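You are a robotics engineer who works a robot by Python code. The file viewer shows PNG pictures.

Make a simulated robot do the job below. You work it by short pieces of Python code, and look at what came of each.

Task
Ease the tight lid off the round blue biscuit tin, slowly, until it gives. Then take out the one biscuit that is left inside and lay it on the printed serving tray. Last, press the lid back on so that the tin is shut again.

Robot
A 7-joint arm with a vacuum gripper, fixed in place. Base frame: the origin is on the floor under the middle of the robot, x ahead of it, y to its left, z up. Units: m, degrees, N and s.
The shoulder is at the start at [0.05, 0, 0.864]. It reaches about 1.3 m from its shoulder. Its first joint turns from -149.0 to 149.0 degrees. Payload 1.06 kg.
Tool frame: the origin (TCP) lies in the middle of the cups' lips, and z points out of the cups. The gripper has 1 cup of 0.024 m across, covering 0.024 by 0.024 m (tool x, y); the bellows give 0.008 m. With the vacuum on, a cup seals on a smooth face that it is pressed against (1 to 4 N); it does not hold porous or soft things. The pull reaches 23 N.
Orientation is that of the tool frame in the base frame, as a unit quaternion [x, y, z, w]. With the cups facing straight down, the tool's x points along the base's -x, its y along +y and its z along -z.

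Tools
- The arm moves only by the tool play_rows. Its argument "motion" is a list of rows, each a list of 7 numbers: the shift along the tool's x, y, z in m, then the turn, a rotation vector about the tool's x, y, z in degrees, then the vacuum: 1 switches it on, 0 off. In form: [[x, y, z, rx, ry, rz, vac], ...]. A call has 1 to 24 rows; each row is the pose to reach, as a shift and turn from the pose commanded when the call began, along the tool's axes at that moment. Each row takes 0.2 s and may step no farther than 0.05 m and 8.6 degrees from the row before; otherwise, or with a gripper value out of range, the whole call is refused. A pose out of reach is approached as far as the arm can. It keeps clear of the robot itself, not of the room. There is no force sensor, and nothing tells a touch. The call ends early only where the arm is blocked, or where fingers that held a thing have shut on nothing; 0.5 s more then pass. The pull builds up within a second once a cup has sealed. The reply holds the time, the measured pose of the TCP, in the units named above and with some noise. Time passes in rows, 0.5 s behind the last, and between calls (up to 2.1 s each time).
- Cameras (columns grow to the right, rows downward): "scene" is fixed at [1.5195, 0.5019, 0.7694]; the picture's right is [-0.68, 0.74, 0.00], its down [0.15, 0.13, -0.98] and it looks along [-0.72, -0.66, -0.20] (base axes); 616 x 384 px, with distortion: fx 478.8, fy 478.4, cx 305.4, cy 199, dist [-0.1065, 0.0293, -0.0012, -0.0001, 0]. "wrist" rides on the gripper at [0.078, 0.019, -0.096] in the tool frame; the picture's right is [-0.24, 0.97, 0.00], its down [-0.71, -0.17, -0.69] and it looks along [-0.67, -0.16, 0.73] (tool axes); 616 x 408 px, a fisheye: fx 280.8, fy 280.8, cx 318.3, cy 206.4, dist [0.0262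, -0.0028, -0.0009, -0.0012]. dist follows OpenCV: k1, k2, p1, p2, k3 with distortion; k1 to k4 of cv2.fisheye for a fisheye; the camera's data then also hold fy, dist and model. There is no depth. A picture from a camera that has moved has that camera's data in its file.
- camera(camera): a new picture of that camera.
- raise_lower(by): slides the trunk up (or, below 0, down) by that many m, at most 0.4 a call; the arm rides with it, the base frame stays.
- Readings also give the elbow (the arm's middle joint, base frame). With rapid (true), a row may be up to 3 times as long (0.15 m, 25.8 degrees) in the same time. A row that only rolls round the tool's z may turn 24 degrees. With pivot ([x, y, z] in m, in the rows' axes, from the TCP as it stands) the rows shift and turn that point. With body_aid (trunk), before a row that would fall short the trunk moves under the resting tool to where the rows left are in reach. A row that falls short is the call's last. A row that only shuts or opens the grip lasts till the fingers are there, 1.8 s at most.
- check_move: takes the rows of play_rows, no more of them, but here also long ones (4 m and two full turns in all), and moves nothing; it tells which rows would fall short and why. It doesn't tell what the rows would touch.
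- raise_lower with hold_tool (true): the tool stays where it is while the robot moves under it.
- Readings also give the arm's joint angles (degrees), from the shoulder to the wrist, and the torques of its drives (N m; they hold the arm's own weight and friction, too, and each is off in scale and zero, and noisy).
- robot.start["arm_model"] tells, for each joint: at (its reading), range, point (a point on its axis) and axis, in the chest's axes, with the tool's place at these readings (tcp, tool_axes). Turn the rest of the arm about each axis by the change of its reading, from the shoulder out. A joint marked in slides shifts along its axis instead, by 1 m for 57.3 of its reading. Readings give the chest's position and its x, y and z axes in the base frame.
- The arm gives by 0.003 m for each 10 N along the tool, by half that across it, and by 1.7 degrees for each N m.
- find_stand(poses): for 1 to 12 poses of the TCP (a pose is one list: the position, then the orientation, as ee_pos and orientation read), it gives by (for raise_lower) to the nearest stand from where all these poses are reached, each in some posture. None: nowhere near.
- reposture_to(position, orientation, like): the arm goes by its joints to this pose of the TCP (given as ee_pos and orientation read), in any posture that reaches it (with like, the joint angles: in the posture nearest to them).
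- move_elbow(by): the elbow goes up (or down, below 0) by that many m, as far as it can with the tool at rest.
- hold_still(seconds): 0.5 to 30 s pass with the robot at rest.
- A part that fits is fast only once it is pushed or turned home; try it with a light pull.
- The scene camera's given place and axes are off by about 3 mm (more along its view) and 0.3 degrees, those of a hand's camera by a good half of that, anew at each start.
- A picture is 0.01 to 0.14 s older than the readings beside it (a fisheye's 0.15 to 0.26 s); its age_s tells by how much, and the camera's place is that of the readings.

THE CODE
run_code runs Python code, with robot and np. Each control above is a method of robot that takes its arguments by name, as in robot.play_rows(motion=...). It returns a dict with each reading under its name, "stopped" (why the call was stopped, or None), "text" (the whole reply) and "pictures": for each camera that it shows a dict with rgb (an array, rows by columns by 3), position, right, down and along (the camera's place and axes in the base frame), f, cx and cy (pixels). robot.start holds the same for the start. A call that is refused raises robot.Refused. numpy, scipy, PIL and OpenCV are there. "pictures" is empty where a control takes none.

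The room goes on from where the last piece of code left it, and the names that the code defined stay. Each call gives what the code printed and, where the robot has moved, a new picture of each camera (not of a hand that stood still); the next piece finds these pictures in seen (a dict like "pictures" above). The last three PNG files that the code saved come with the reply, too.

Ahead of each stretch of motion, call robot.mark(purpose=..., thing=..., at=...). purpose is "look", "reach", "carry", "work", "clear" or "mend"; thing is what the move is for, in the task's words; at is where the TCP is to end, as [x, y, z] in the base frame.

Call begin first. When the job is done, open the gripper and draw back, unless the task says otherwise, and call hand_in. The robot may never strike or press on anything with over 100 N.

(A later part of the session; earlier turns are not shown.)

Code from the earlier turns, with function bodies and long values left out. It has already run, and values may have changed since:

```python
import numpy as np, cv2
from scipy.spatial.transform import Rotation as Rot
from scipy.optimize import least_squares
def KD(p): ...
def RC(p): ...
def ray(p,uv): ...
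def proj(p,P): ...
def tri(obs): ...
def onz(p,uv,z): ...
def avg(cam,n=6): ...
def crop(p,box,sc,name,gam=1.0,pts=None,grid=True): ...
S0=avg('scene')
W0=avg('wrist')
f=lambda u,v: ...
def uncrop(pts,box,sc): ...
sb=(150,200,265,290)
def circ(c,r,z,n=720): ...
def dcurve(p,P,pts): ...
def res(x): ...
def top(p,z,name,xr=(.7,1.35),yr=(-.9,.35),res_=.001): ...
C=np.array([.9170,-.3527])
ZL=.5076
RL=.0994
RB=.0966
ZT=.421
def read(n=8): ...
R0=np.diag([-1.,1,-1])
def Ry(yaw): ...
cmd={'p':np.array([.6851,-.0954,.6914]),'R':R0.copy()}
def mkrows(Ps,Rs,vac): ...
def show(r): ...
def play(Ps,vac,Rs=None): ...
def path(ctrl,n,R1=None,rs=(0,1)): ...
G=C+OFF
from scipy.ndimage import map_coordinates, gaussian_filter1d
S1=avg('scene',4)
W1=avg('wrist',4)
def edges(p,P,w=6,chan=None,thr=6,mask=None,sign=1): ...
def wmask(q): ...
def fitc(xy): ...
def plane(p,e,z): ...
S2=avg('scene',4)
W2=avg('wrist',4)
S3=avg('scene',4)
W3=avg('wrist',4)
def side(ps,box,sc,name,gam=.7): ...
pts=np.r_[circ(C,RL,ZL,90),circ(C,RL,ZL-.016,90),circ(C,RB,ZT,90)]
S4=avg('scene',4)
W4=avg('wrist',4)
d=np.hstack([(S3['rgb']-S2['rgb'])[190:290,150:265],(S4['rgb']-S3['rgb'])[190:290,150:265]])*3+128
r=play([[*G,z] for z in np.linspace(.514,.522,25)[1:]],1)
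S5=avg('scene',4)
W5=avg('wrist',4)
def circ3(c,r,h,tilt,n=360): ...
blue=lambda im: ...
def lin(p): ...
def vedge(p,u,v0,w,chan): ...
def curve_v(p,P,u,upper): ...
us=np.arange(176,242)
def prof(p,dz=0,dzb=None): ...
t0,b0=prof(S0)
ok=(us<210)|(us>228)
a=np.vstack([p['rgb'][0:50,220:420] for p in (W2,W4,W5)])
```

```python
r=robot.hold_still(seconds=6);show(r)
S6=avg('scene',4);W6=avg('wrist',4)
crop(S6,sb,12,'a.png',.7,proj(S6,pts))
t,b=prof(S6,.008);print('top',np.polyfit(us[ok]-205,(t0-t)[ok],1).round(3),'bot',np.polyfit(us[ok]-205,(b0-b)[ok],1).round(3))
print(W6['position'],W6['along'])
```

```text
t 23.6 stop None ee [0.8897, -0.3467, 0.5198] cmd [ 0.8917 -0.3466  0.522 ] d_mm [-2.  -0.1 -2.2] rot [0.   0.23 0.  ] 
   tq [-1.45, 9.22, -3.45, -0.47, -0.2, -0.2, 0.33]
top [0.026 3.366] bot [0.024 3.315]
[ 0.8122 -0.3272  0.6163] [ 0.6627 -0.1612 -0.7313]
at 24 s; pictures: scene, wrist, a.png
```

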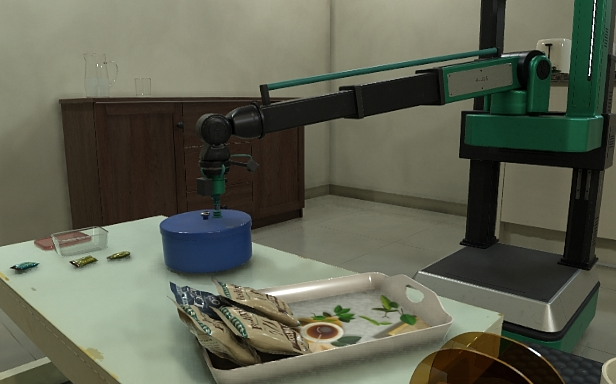

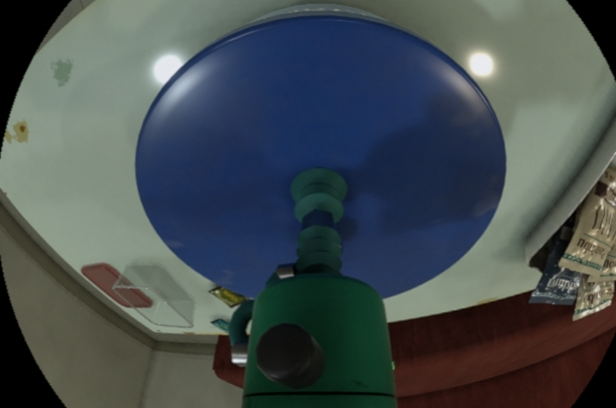

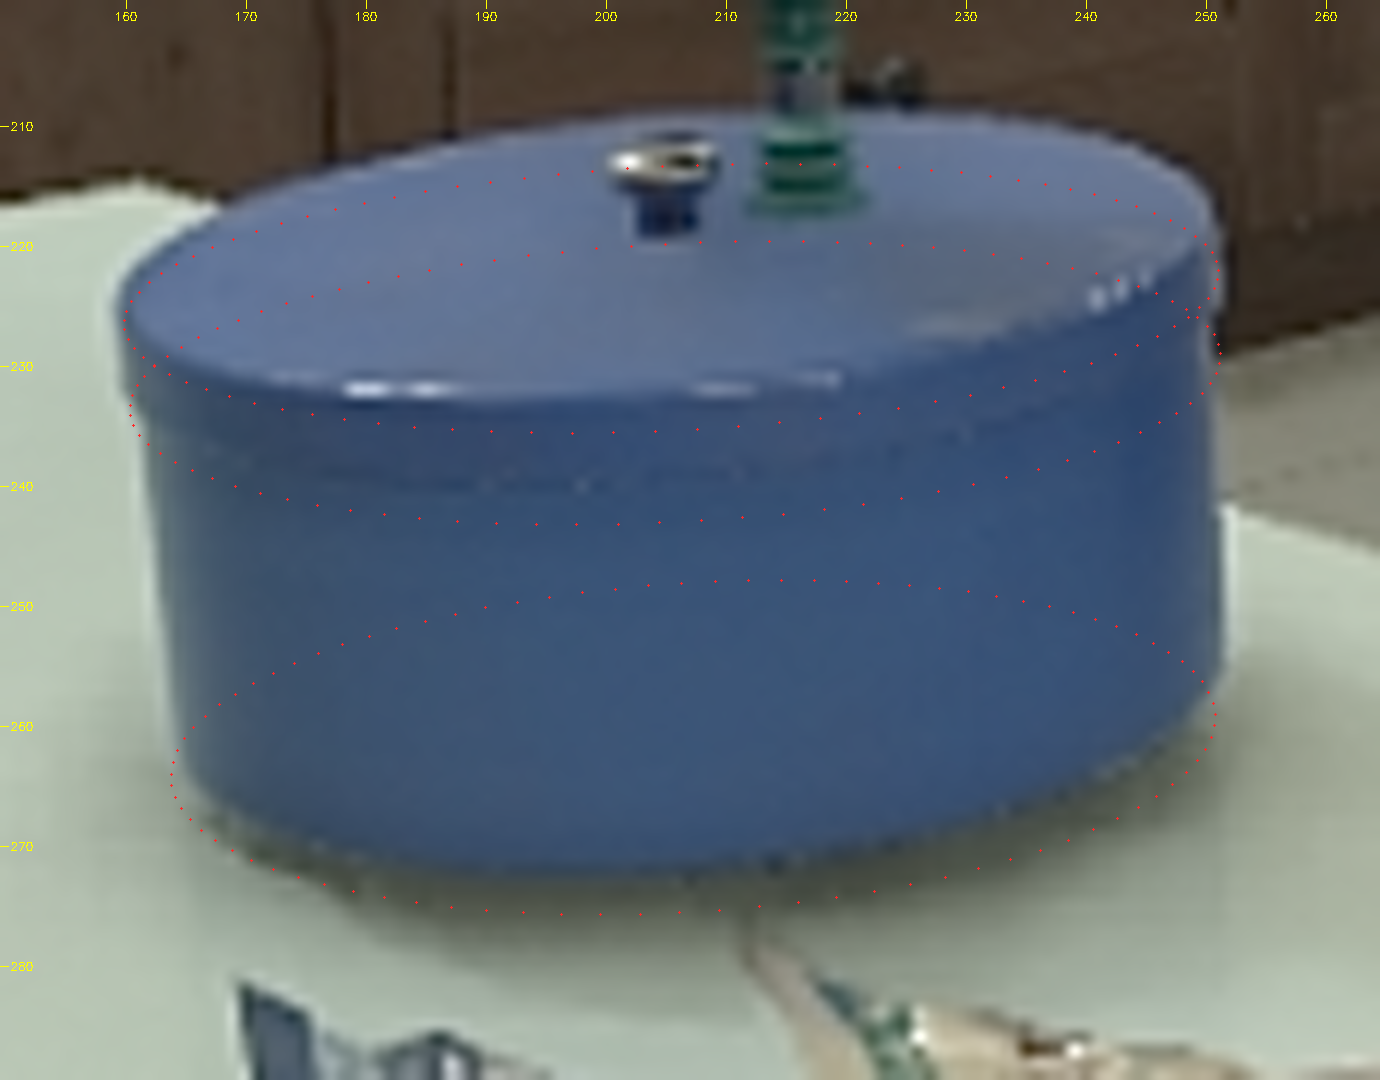

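```python
r=robot.hold_still(seconds=12);show(r)
S7=avg('scene',6);W7=avg('wrist',4)
crop(S7,sb,12,'a.png',.7,proj(S7,pts))
t,b=prof(S7,.008);print('top',np.polyfit(us[ok]-205,(t0-t)[ok],1).round(3),'bot',np.polyfit(us[ok]-205,(b0-b)[ok],1).round(3))
print(W7['position'],W7['along'])
d=np.hstack([(S6['rgb']-S5['rgb'])[190:290,150:265],(S7['rgb']-S6['rgb'])[190:290,150:265]])*4+128
crop({'rgb':d},(0,0,230,100),6,'b.png')
```

```text
t 35.6 stop None ee [0.8897, -0.3467, 0.5198] cmd [ 0.8917 -0.3466  0.522 ] d_mm [-2.  -0.1 -2.2] rot [0.   0.23 0.  ] 
   tq [-1.31, 9.72, -3.12, -0.6, -0.26, -0.28, 0.33]
top [0.031 3.399] bot [0.026 3.171]
[ 0.8122 -0.3272  0.6163] [ 0.6627 -0.1611 -0.7313]
at 36 s; pictures: scene, wrist, a.png, b.png
```

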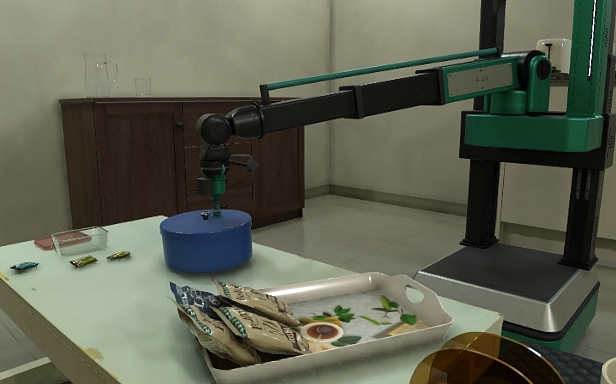

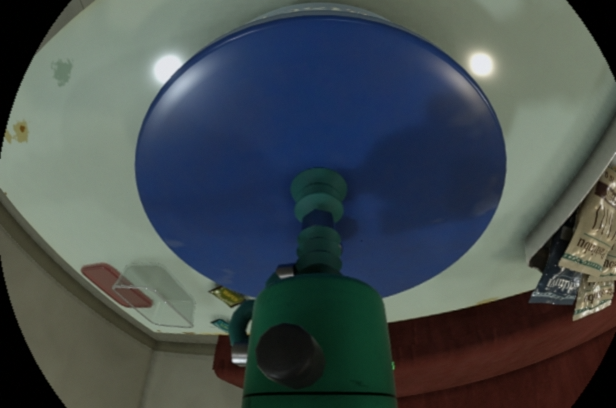

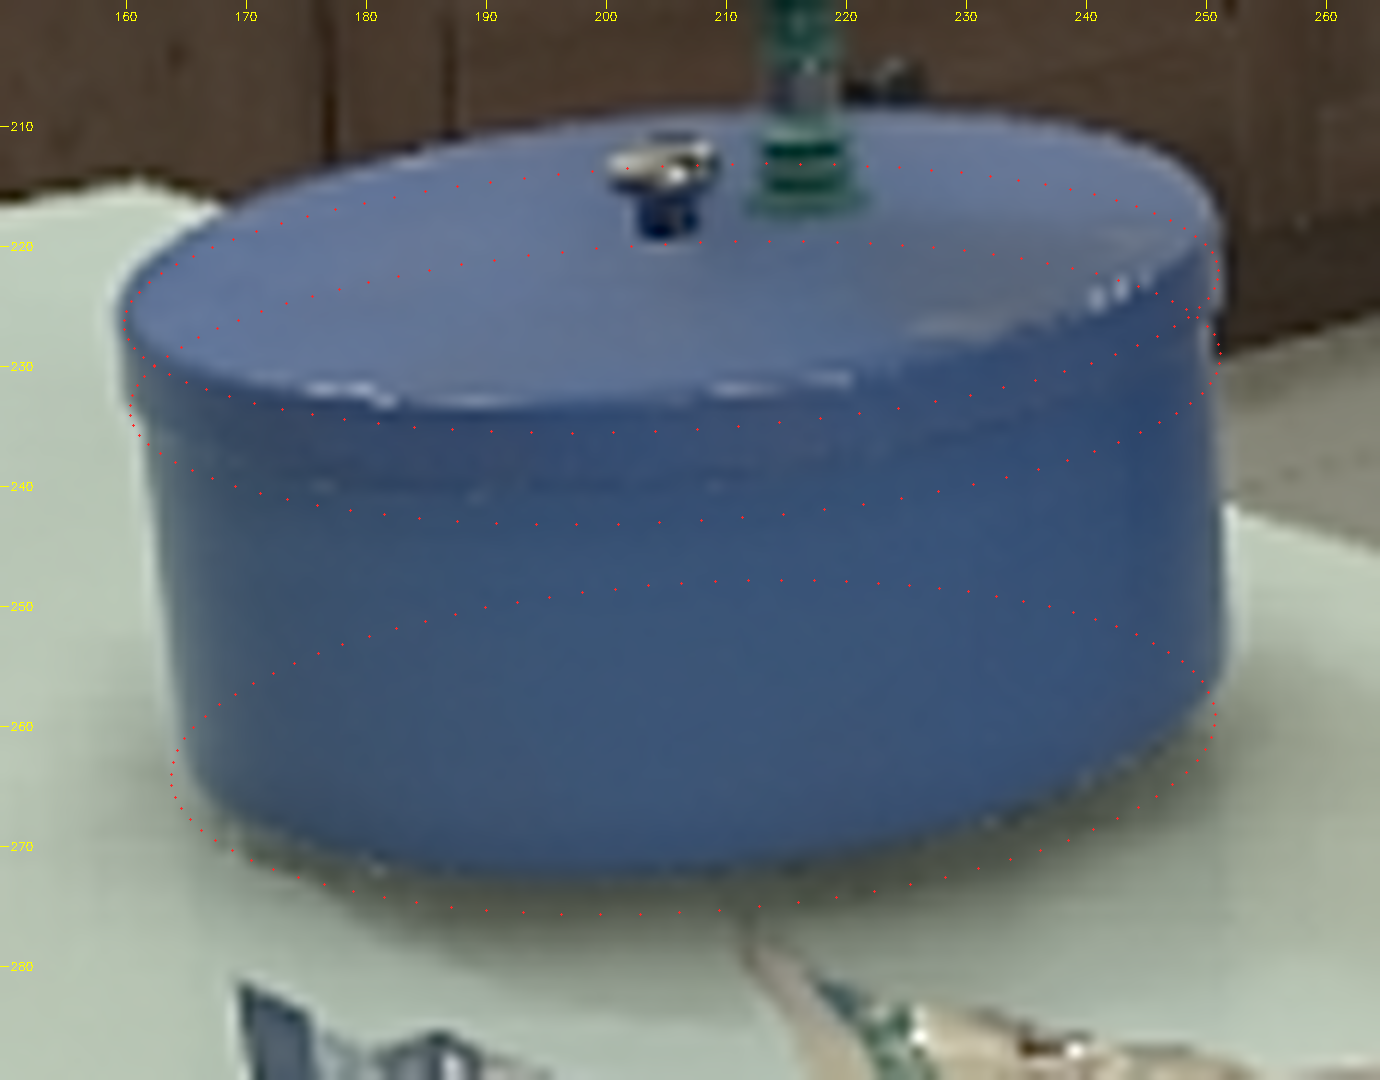

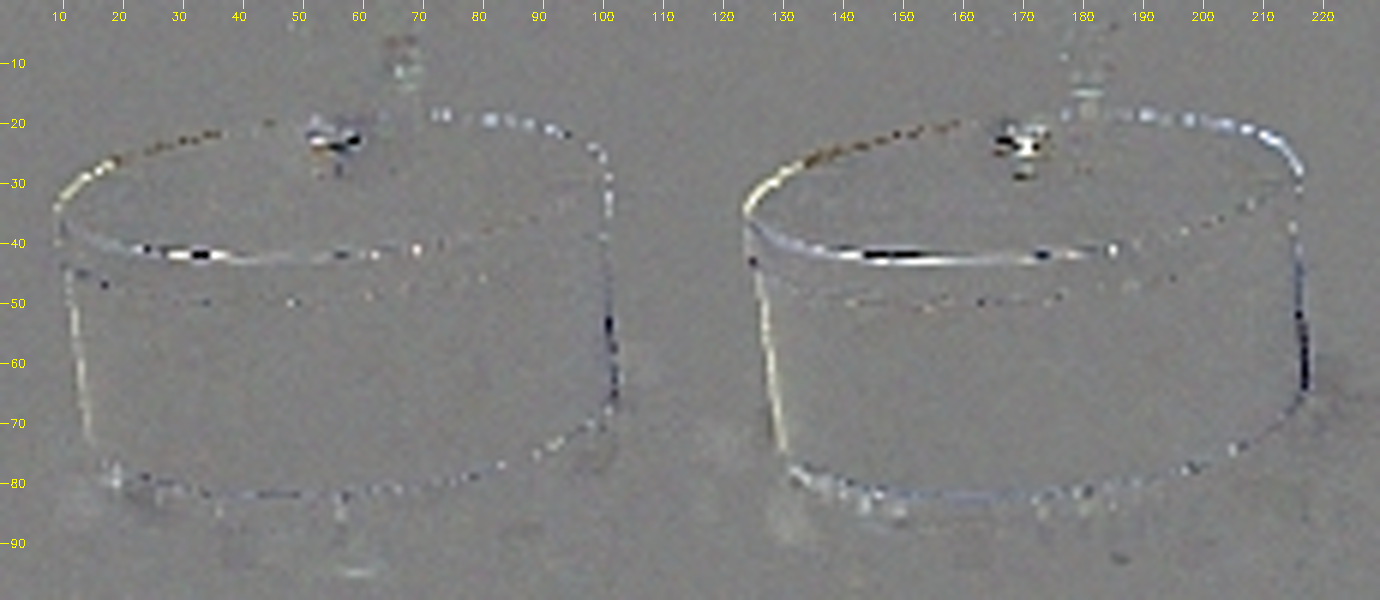

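```python
U=np.array([.972,-.236,0]);AX=np.array([.236,.972,0])
def tilt(a): return Rot.from_rotvec(AX*np.radians(a)).as_matrix()@R0
p0=cmd['p'].copy();ss=np.linspace(0,1,19)[1:]
robot.mark(purpose='work',thing='tight lid of the blue biscuit tin',at=[float(x) for x in p0+U*.004])
r=play([p0+U*.004*min(1,2*s) for s in ss],1,[tilt(6*s) for s in ss])
S8=avg('scene',4);W8=avg('wrist',4)
crop(S8,(150,190,265,290),12,'a.png',.7,proj(S8,pts))
print(W8['position'],W8['along'])
```

```text
t 39.5 stop None ee [0.8945, -0.3466, 0.5215] cmd [ 0.8956 -0.3475  0.522 ] d_mm [-1.1  0.9 -0.5] rot [-0.16 -0.22  0.01] 
   tq [-1.7, 7.93, -4.46, -1.56, -0.25, -0.46, 0.39]
[ 0.8256 -0.3313  0.6241] [ 0.5916 -0.143  -0.7934]
at 40 s; pictures: scene, wrist, a.png
```

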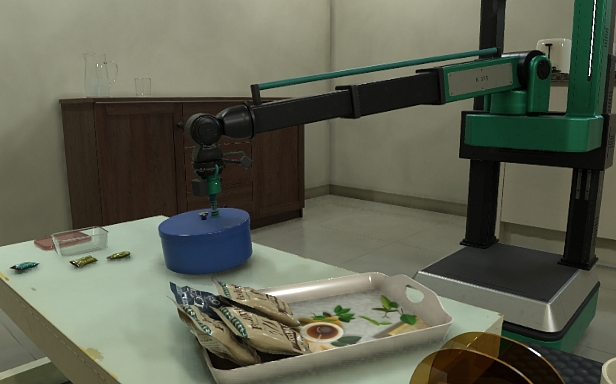

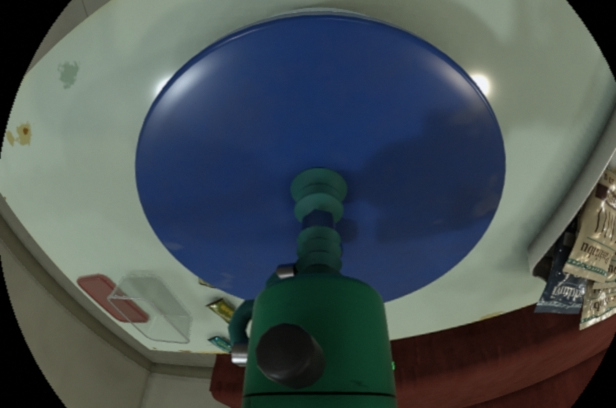

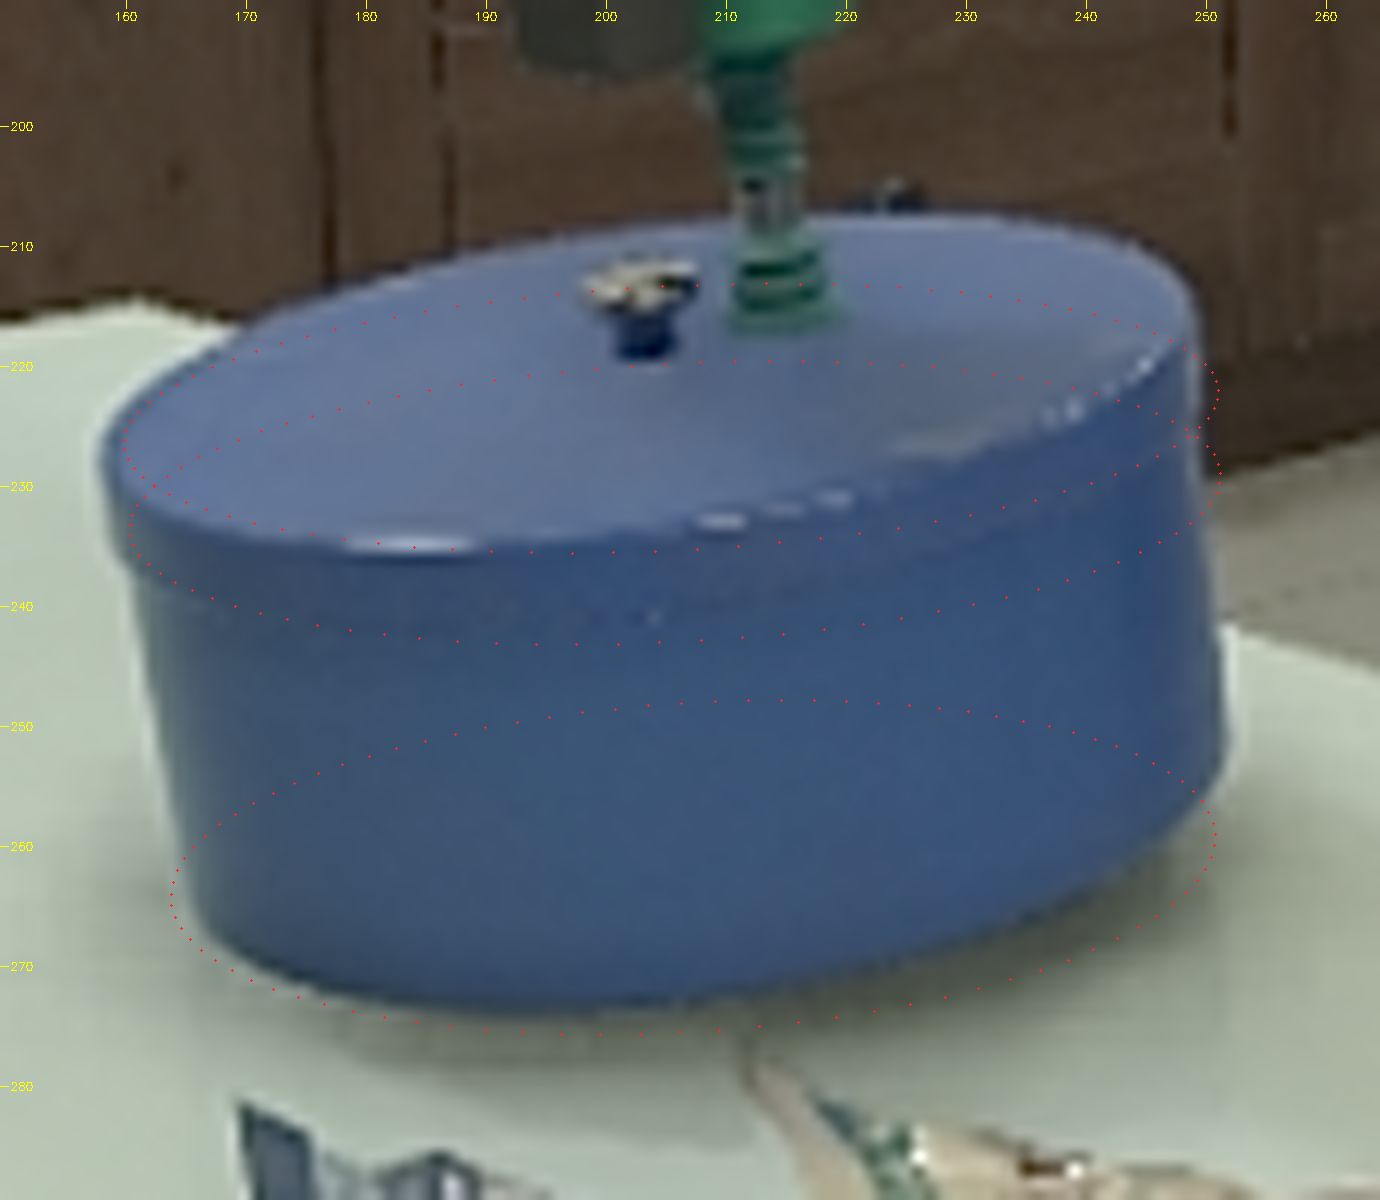

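```python
def fitlid(W,c0,t0=(0,0),R=.1008):
    x=np.r_[c0,t0]
    for w in (10,4):
        e=edges(W,circ3(x[:3],R,0,x[3:],180),mask=wmask,w=w)
        e=e[e[:,1]>75]
        D=ray(W,e)
        def rs(x):
            n=Rot.from_rotvec([x[3],x[4],0]).apply([0,0,1]);s=((x[:3]-W['position'])@n)/(D@n)
            return np.linalg.norm(W['position']+D*s[:,None]-x[:3],axis=1)-R
        o=least_squares(rs,x,loss='cauchy',f_scale=.0002,x_scale=[.001]*3+[.01]*2);x=o.x
    return x,np.median(np.abs(o.fun))
def lineedge(p,q,n,w,chan):
    g=chan(p['rgb'].astype(float));s=np.arange(-w,w+.01,.1);L=q+s[:,None]*n
    v=map_coordinates(g,[L[:,1],L[:,0]],order=1);d=np.abs(gaussian_filter1d(v,7,order=1));k=np.argmax(d)
    return L[k] if 2<k<len(s)-3 else None
def arcs(p,P,sel,w,chan):
    q=proj(p,P);o=[]
    for i in sel:
        i%=len(q);t=q[(i+1)%len(q)]-q[i-1];n=np.array([t[1],-t[0]]);n/=np.linalg.norm(n)
        e=lineedge(p,q[i],n,w,chan)
        if e is not None:o.append(e)
    return np.array(o)
lum=lambda im:im.mean(-1)
def fitscene(S,x):
    x=np.array(x,float)
    for it in range(2):
        T=circ3(x[:3],RL,0,x[3:5]);B=circ3(x[:3],RB,ZT-ZL,x[3:5])
        eb=arcs(S,T,[i for i in range(140,330,3) if not 205<i<235],2.5,blue)
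        ef=arcs(S,T,range(0,115,3),2,lum)
        eo=arcs(S,B,range(-25,135,3),2.5,blue)
        V=np.array([-.576,-.817,0]);x0=x.copy()
        f1=lambda x:np.r_[dcurve(S,circ3(x[:3],RL,0,x[3:5],720),np.r_[eb,ef]),(x[:3]-x0[:3])@V*3000]
        x=least_squares(f1,x,loss='soft_l1',f_scale=.2,x_scale=[.001]*3+[.01]*2).x
    f2=lambda y:dcurve(S,circ3(x[:3]+Rot.from_rotvec([x[3],x[4],0]).apply([0,0,ZT-ZL-y[0]])+U*y[2],RB,0,x[3:5]+AX[:2]*y[1],720),eo)
    y=least_squares(f2,[0,0,0],loss='soft_l1',f_scale=.2,x_scale=[.001,.01,.001]).x
    return x,y
for n,S,W,dz,a in(('0',S0,None,0,0),('2',S2,W2,0,0),('4',S4,W4,.002,1),('5',S5,W5,.007,1.3),('6',S6,W6,.007,1.6),('7',S7,W7,.007,1.9),('8',S8,W8,.007,4)):
    c=np.r_[C,ZL+dz]+(U*.004 if n=='8' else 0);x,y=fitscene(S,np.r_[c,AX[:2]*np.radians(a)])
    print(n,x[:3].round(4),np.degrees(x[3:]).round(2),'gap mm',round(y[0]*1e3,2),'rel tilt',round(np.degrees(y[1]),2),'shift',round(y[2]*1e3,2))
    if W is not None:
        x,e=fitlid(W,c,AX[:2]*np.radians(a));print('     wrist',x[:3].round(4),np.degrees(x[3:]).round(2),round(e*1e3,2))
```

```text
0 [ 0.9171 -0.3528  0.5073] [-0.12  0.38] gap mm -0.99 rel tilt -0.12 shift 0.39
2 [ 0.9171 -0.3528  0.5072] [-0.17  0.41] gap mm -1.14 rel tilt -0.05 shift 0.2
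     wrist [ 0.9169 -0.3517  0.5056] [-0.2  -0.29] 0.05
4 [ 0.9177 -0.3532  0.5089] [-0.    1.25] gap mm -1.01 rel tilt -0.08 shift 0.26
     wrist [ 0.9186 -0.352   0.5074] [0.05 0.52] 0.04
5 [ 0.9176 -0.3531  0.5158] [0.16 2.08] gap mm -0.86 rel tilt -0.07 shift 0.43
     wrist [ 0.918  -0.3515  0.515 ] [0.25 1.42] 0.05
6 [ 0.9176 -0.3532  0.5158] [0.29 2.27] gap mm -0.64 rel tilt -0.2 shift 0.54
     wrist [ 0.9179 -0.3515  0.5149] [0.26 1.61] 0.05
7 [ 0.9174 -0.353   0.5154] [0.25 2.69] gap mm -0.9 rel tilt -0.05 shift 0.36
     wrist [ 0.9177 -0.3515  0.5147] [0.35 2.03] 0.05
8 [ 0.9214 -0.354   0.5157] [0.83 5.64] gap mm -0.97 rel tilt -0.16 shift 0.65
     wrist [ 0.9215 -0.353   0.5138] [0.95 5.31] 0.05
at 40 s; pictures: none, as the robot has not moved
```

```python
p0=cmd['p'].copy();p1=np.r_[G,.512]-U*.0025;ss=np.linspace(0,1,21)[1:]
robot.mark(purpose='work',thing='tight lid of the blue biscuit tin',at=[float(x) for x in p1])
r=play([p0+(p1-p0)*s for s in ss],1)
def look(c,a,name='a.png'):
    S=avg('scene',4);W=avg('wrist',4)
    crop(S,(150,190,265,290),10,name,.7,proj(S,pts))
    print(W['position'],'cam pitch',np.degrees(np.arcsin(-W['along'][2])).round(2))
    try:
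        x,y=fitscene(S,np.r_[c,AX[:2]*np.radians(a)])
        print(x[:3].round(4),np.degrees(x[3:]).round(2),'gap mm',round(y[0]*1e3+.95,2),'rel tilt',round(np.degrees(y[1]),2),'shift',round(y[2]*1e3,2))
        x,e=fitlid(W,c,AX[:2]*np.radians(a));print('     wrist',x[:3].round(4),np.degrees(x[3:]).round(2),round(e*1e3,2))
    except Exception as ex: print(ex)
    return S,W
S9,W9=look(np.r_[C,ZL+.002]-U*.0025,1.5)
```

```text
t 43.8 stop None ee [0.8884, -0.3443, 0.5118] cmd [ 0.8893 -0.346   0.512 ] d_mm [-0.9  1.7 -0.2] rot [-0.39 -0.1  -0.1 ] 
   tq [-1.72, 7.08, -1.82, 0.95, -0.14, -0.04, 0.39]
[ 0.8195 -0.3276  0.6155] cam pitch 52.61
[ 0.9163 -0.3534  0.5077] [-0.06  0.66] gap mm -0.16 rel tilt -0.03 shift 0.38
     wrist [ 0.9169 -0.35    0.5073] [0.21 0.32] 0.05
at 44 s; pictures: scene, wrist, a.png
```

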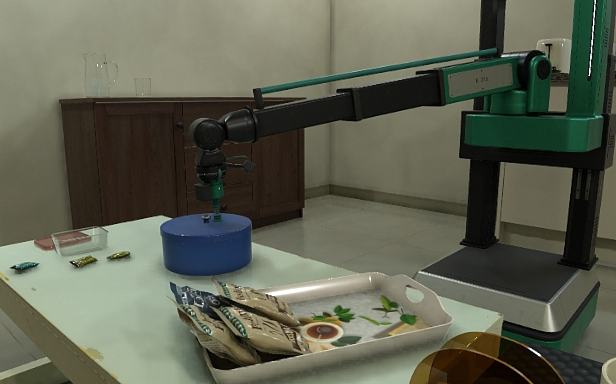

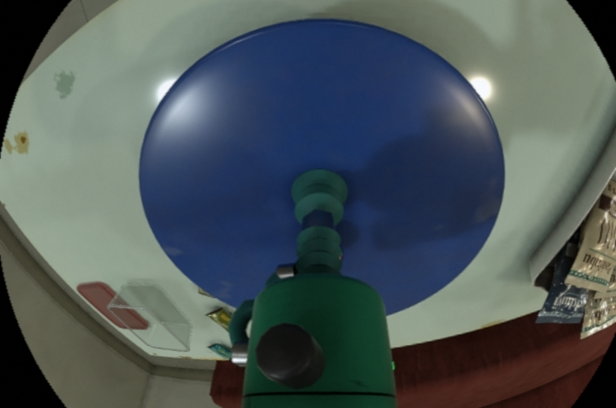

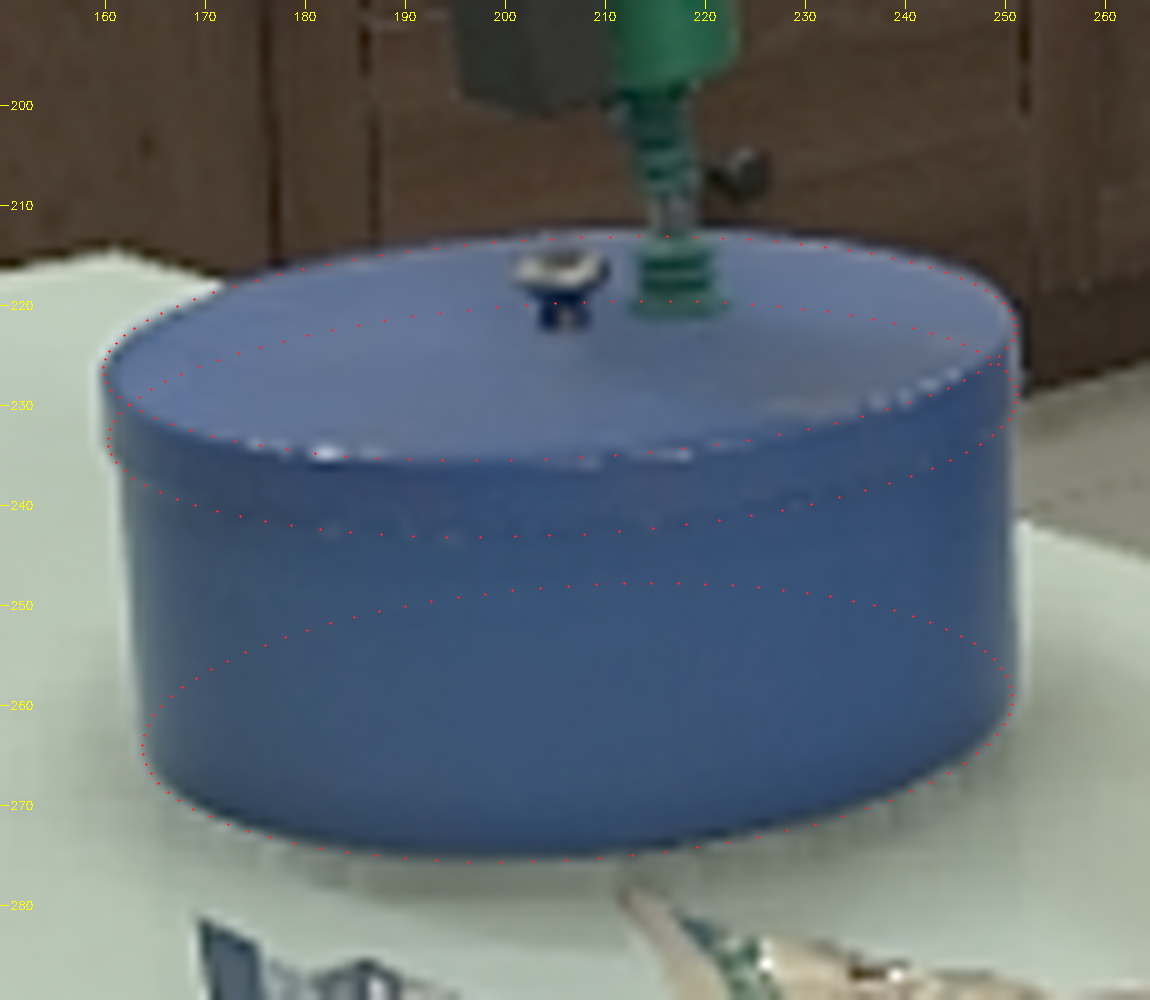

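```python
C1=np.array([.9163,-.3520]);G2=C1-U[:2]*.082+[0,-.001]
robot.mark(purpose='reach',thing='edge of the tight lid',at=[*map(float,G2),.505])
p0=cmd['p'].copy()
Ps=[p0,p0,p0+[0,0,.001]];Rs=[tilt(5.5),tilt(4.5),tilt(3.5)]
for s,z,a in((.05,.518,2.5),(.25,.525,1.5),(.55,.527,.5),(.83,.524,0),(.98,.517,0),(1,.511,0),(1,.507,0),(1,.505,0),(1,.5045,0)):
    Ps.append(np.r_[p0[:2]+(G2-p0[:2])*s,z]);Rs.append(tilt(a))
r=play(Ps,[0]*10+[1,1],Rs)
S10,W10=look(np.r_[C,ZL],0)
```

```text
t 46.4 stop None ee [0.838, -0.3326, 0.5052] cmd [ 0.8366 -0.3336  0.5045] d_mm [1.4 1.  0.7] rot [ 0.11 -0.23 -0.11] 
   tq [-3.38, 3.33, -5.48, -2.78, -0.05, -1.04, 0.33]
[ 0.7565 -0.3161  0.6005] cam pitch 46.79
[ 0.9176 -0.3531  0.5072] [-0.13  0.21] gap mm -0.09 rel tilt 0.03 shift -0.19
     wrist [ 0.9163 -0.3524  0.5046] [-0.23 -0.62] 0.07
at 46 s; pictures: scene, wrist, a.png
```

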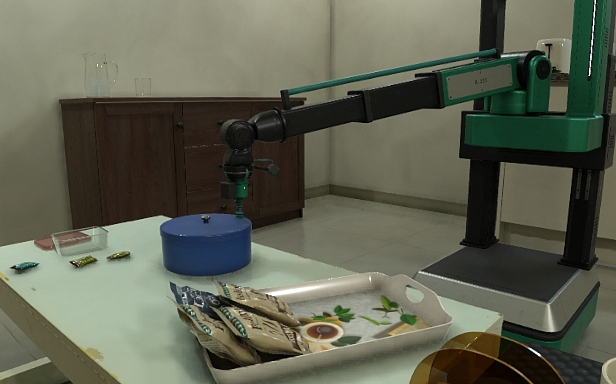

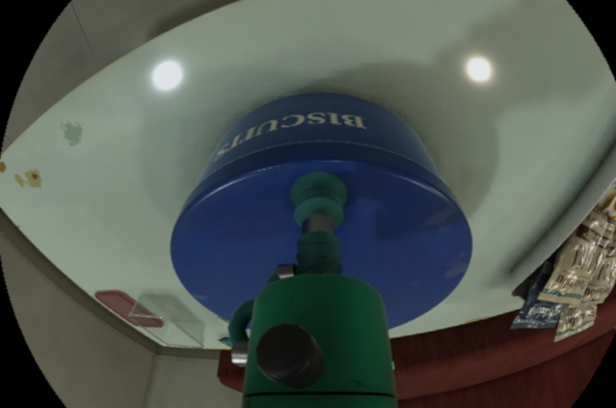

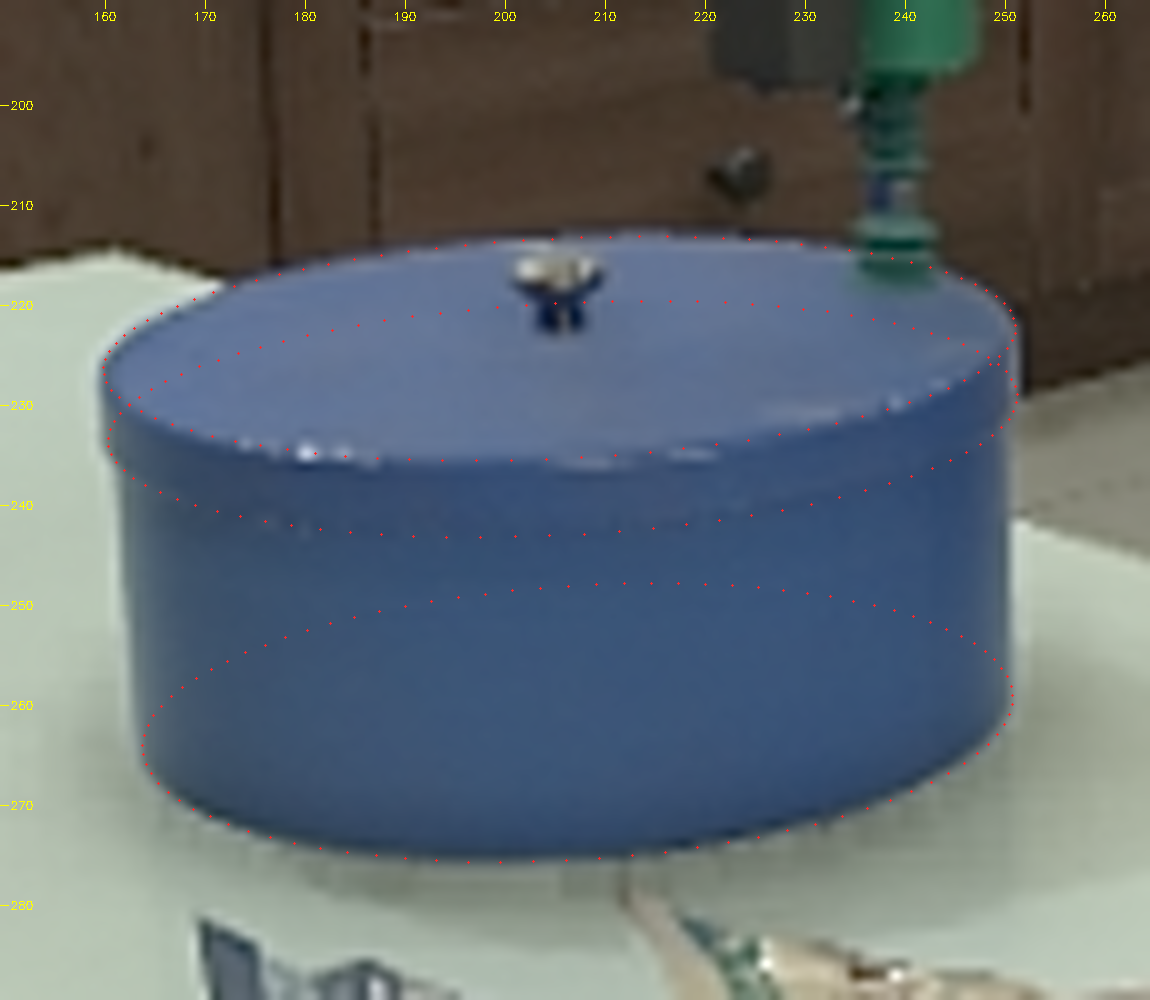

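```python
p0=cmd['p'].copy();p1=np.r_[G2,.518];ss=np.linspace(0,1,25)[1:]
robot.mark(purpose='work',thing='tight lid of the blue biscuit tin',at=[float(x) for x in p1])
r=play([p0+(p1-p0)*s for s in ss],1,[tilt(6*np.clip((s-.35)/.65,0,1)) for s in ss])
S11,W11=look(np.r_[C,ZL+.003],2)
side([W10,W11],(220,70,420,220),4,'b.png')
```

```text
t 51.6 stop None ee [0.8359, -0.3334, 0.5169] cmd [ 0.8366 -0.3336  0.518 ] d_mm [-0.7  0.2 -1.1] rot [-0.04 -0.45 -0.  ] 
   tq [-1.95, 6.87, -6.0, -3.13, 0.05, -0.76, 0.33]
[ 0.7669 -0.3179  0.6196] cam pitch 52.36
[ 0.9178 -0.3533  0.5123] [0.73 3.25] gap mm 0.08 rel tilt -0.04 shift 0.21
     wrist [ 0.9187 -0.3521  0.5108] [0.78 2.5 ] 0.08
at 52 s; pictures: scene, wrist, a.png, b.png
```

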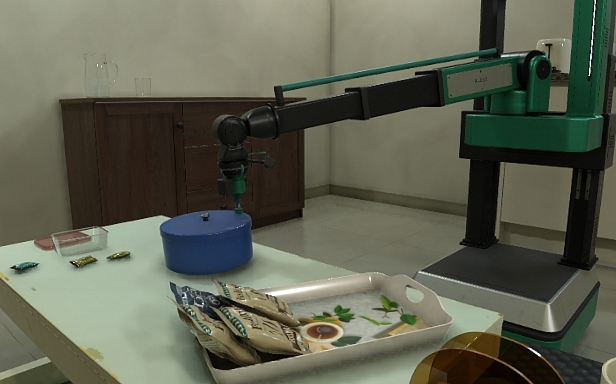

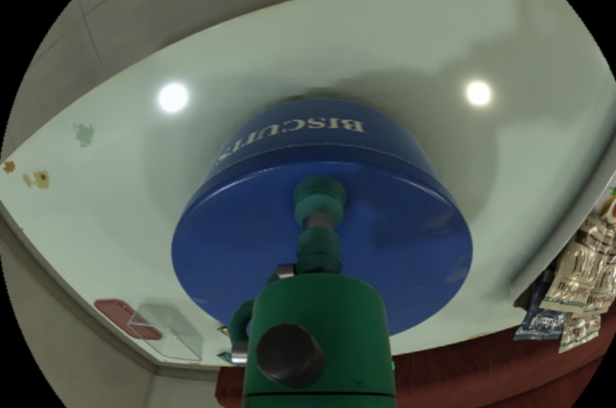

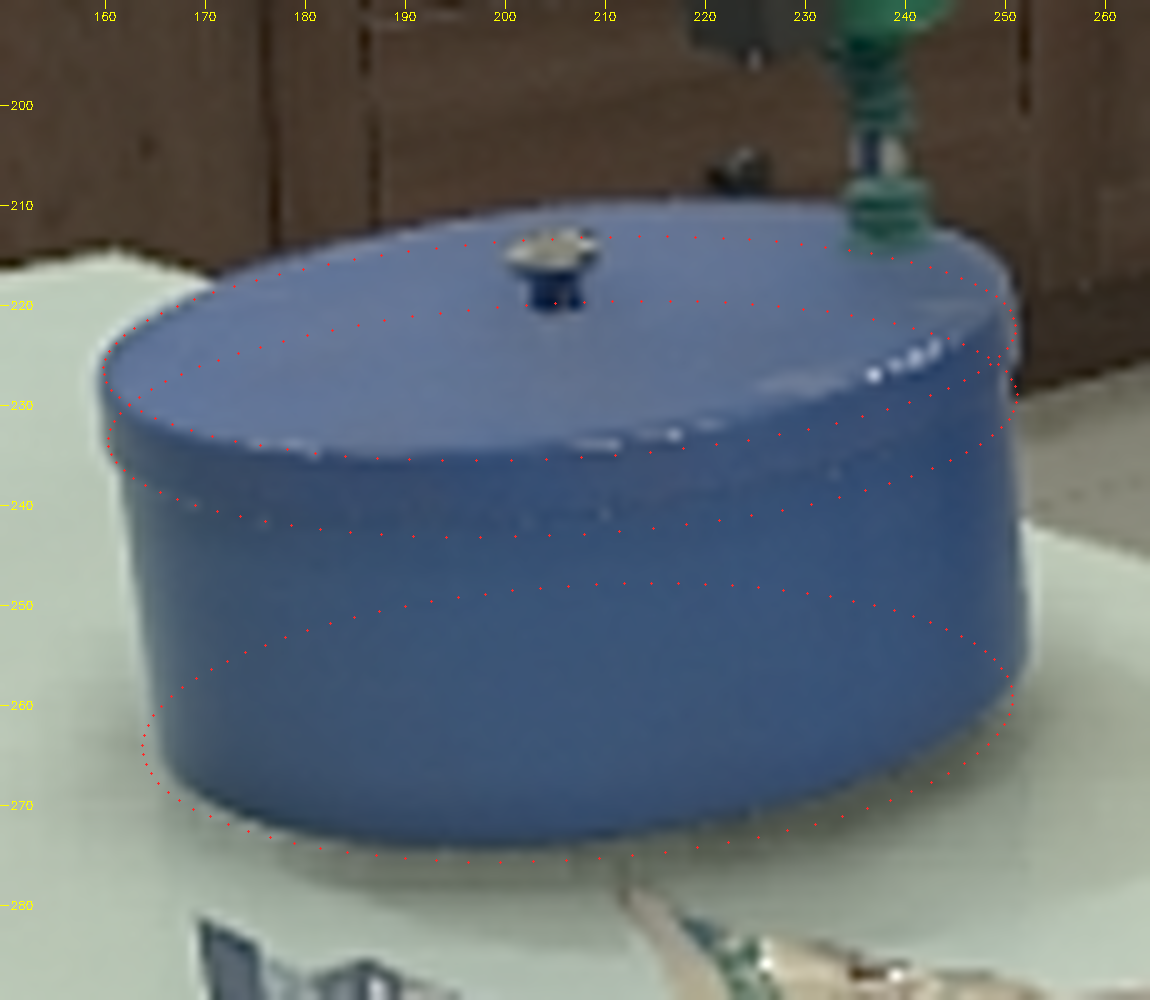

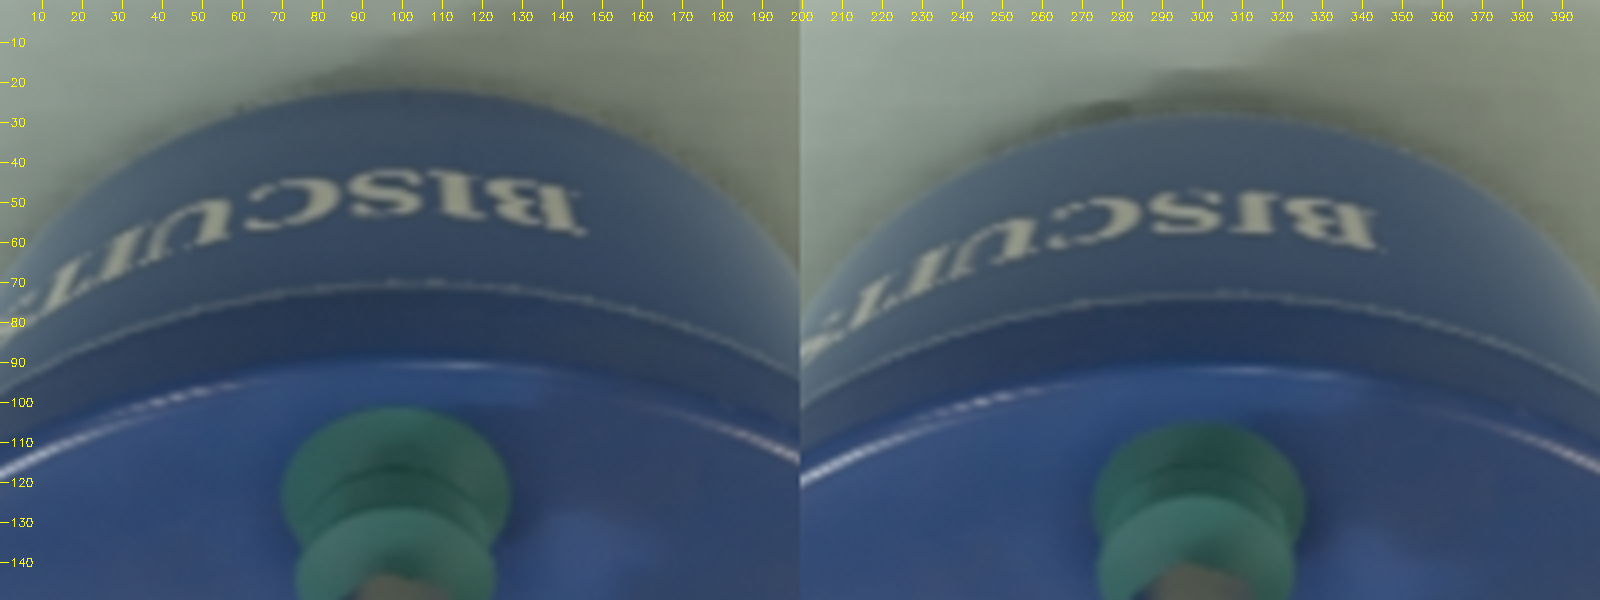

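```python
robot.mark(purpose='work',thing='tight lid of the blue biscuit tin',at=[*map(float,G2),.516])
ss=np.linspace(0,1,13)[1:]
r=play([np.r_[G2,.518-.020*s] for s in ss],1,[tilt(6*max(0,1-1.6*s)) for s in ss])
Sp=robot.camera(camera='scene')['pictures']['scene'];Wp=robot.camera(camera='wrist')['pictures']['wrist']
ss=np.linspace(0,1,21)[1:]
r=play([np.r_[G2,.498+.018*s] for s in ss],1)
S12,W12=look(np.r_[C,ZL+.003],2)
side([Wp,W12],(220,70,420,290),4,'b.png')
```

```text
t 54.3 stop None ee [0.8365, -0.3326, 0.5046] cmd [ 0.8366 -0.3336  0.498 ] d_mm [-0.1  1.   6.6] rot [0.   0.11 0.11] 
   tq [-2.4, -7.72, -0.52, 2.29, -0.02, -0.38, 0.38]
t 58.6 stop None ee [0.8369, -0.3338, 0.513] cmd [ 0.8366 -0.3336  0.516 ] d_mm [ 0.3 -0.2 -3. ] rot [0.11 0.57 0.11] 
   tq [-2.61, 8.23, -7.21, -3.33, -0.03, -0.86, 0.32]
[ 0.7576 -0.3154  0.6098] cam pitch 47.21
[ 0.9183 -0.3536  0.5108] [0.22 2.64] gap mm 0.05 rel tilt -0.17 shift 0.27
     wrist [ 0.9181 -0.3518  0.51  ] [0.22 1.76] 0.1
at 59 s; pictures: scene, wrist, a.png, b.png
```

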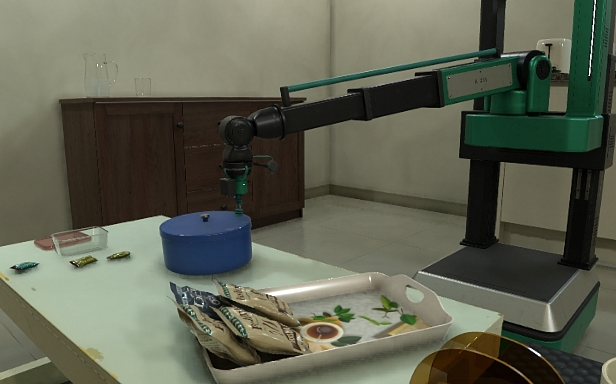

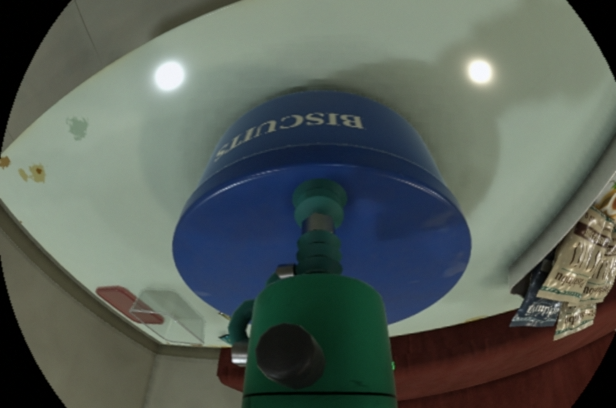

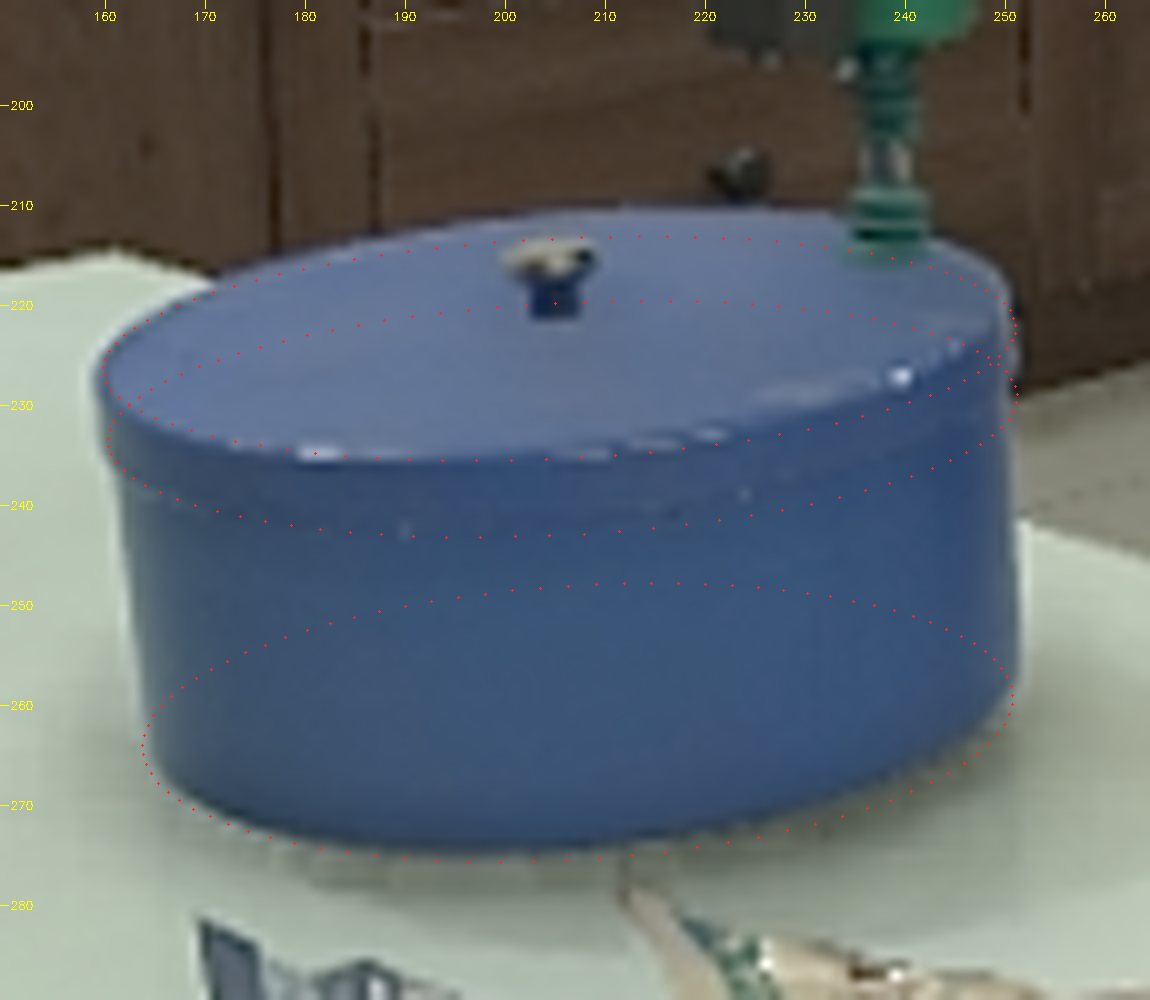

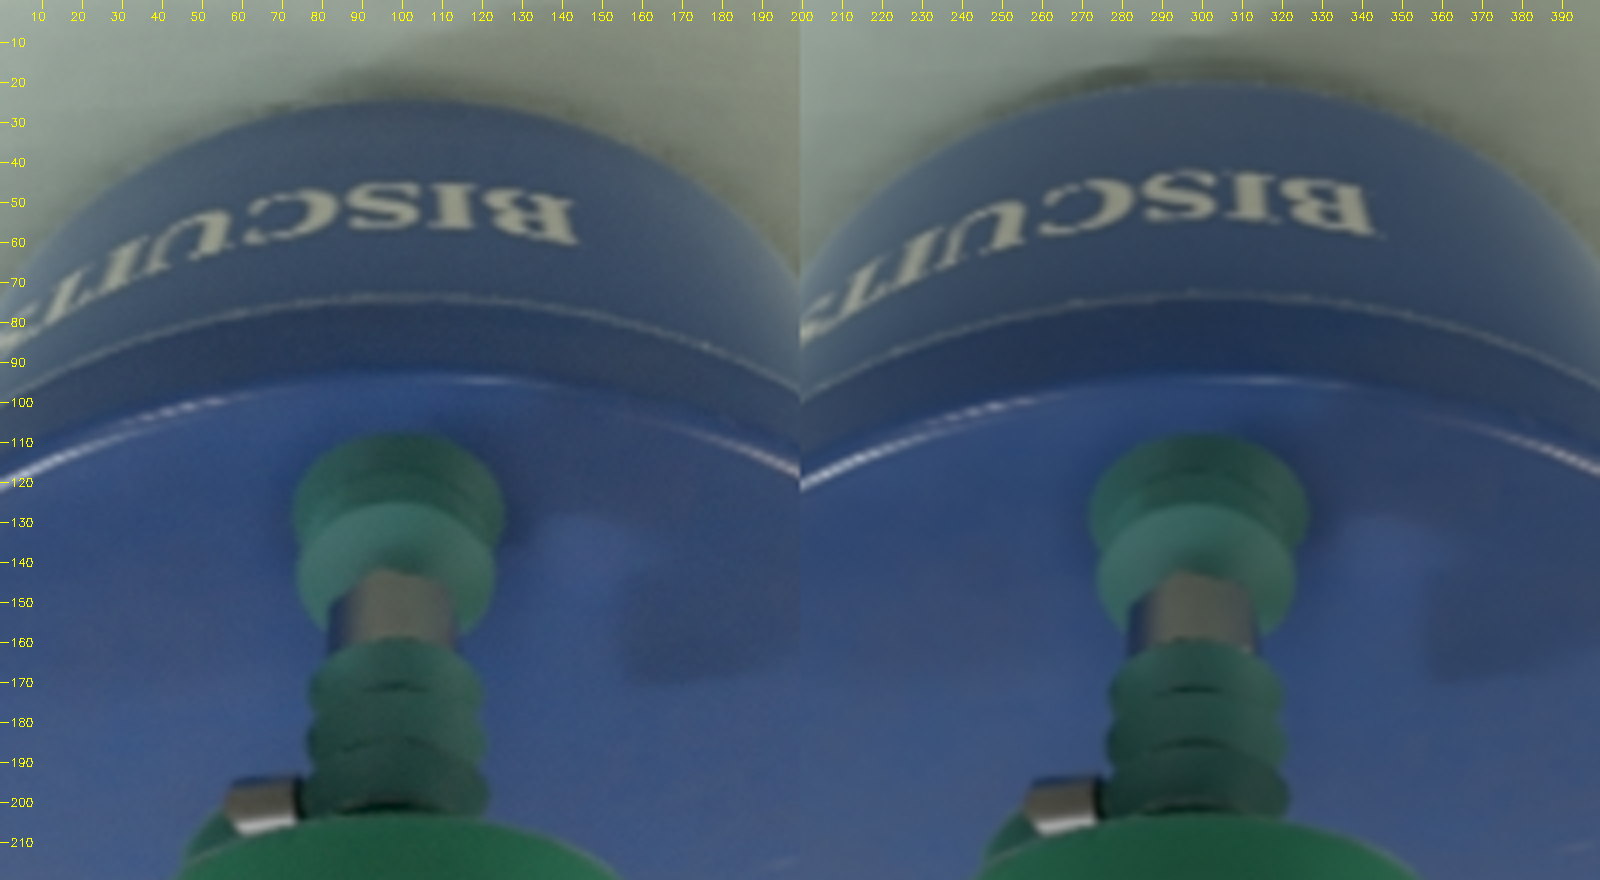

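```python
robot.mark(purpose='mend',thing='tight lid of the blue biscuit tin',at=[*map(float,G),.504])
Ps=[np.r_[G2,z] for z in (.514,.511,.508,.506,.505,.505,.505,.506)];V=[1,1,1,1,1,0,0,0]
for s,z in((.03,.514),(.2,.523),(.5,.530),(.8,.532),(.96,.531),(1,.530)):
    Ps.append(np.r_[G2+(G-G2)*s,z]);V.append(0)
r=play(Ps,V)
S13,W13=look(np.r_[C,ZL],0)
```

```text
t 62.1 stop None ee [0.892, -0.3458, 0.5307] cmd [ 0.8917 -0.3466  0.53  ] d_mm [0.3 0.8 0.7] rot [0.   0.34 0.11] 
   tq [-1.73, 25.75, -5.29, -2.34, -0.19, -0.24, 0.33]
[ 0.813  -0.3277  0.6266] cam pitch 46.99
[ 0.9184 -0.3537  0.5072] [-0.11  0.44] gap mm 0.1 rel tilt -0.24 shift 0.52
     wrist [ 0.9208 -0.3517  0.5052] [-0.09 -0.47] 0.05
at 62 s; pictures: scene, wrist, a.png
```

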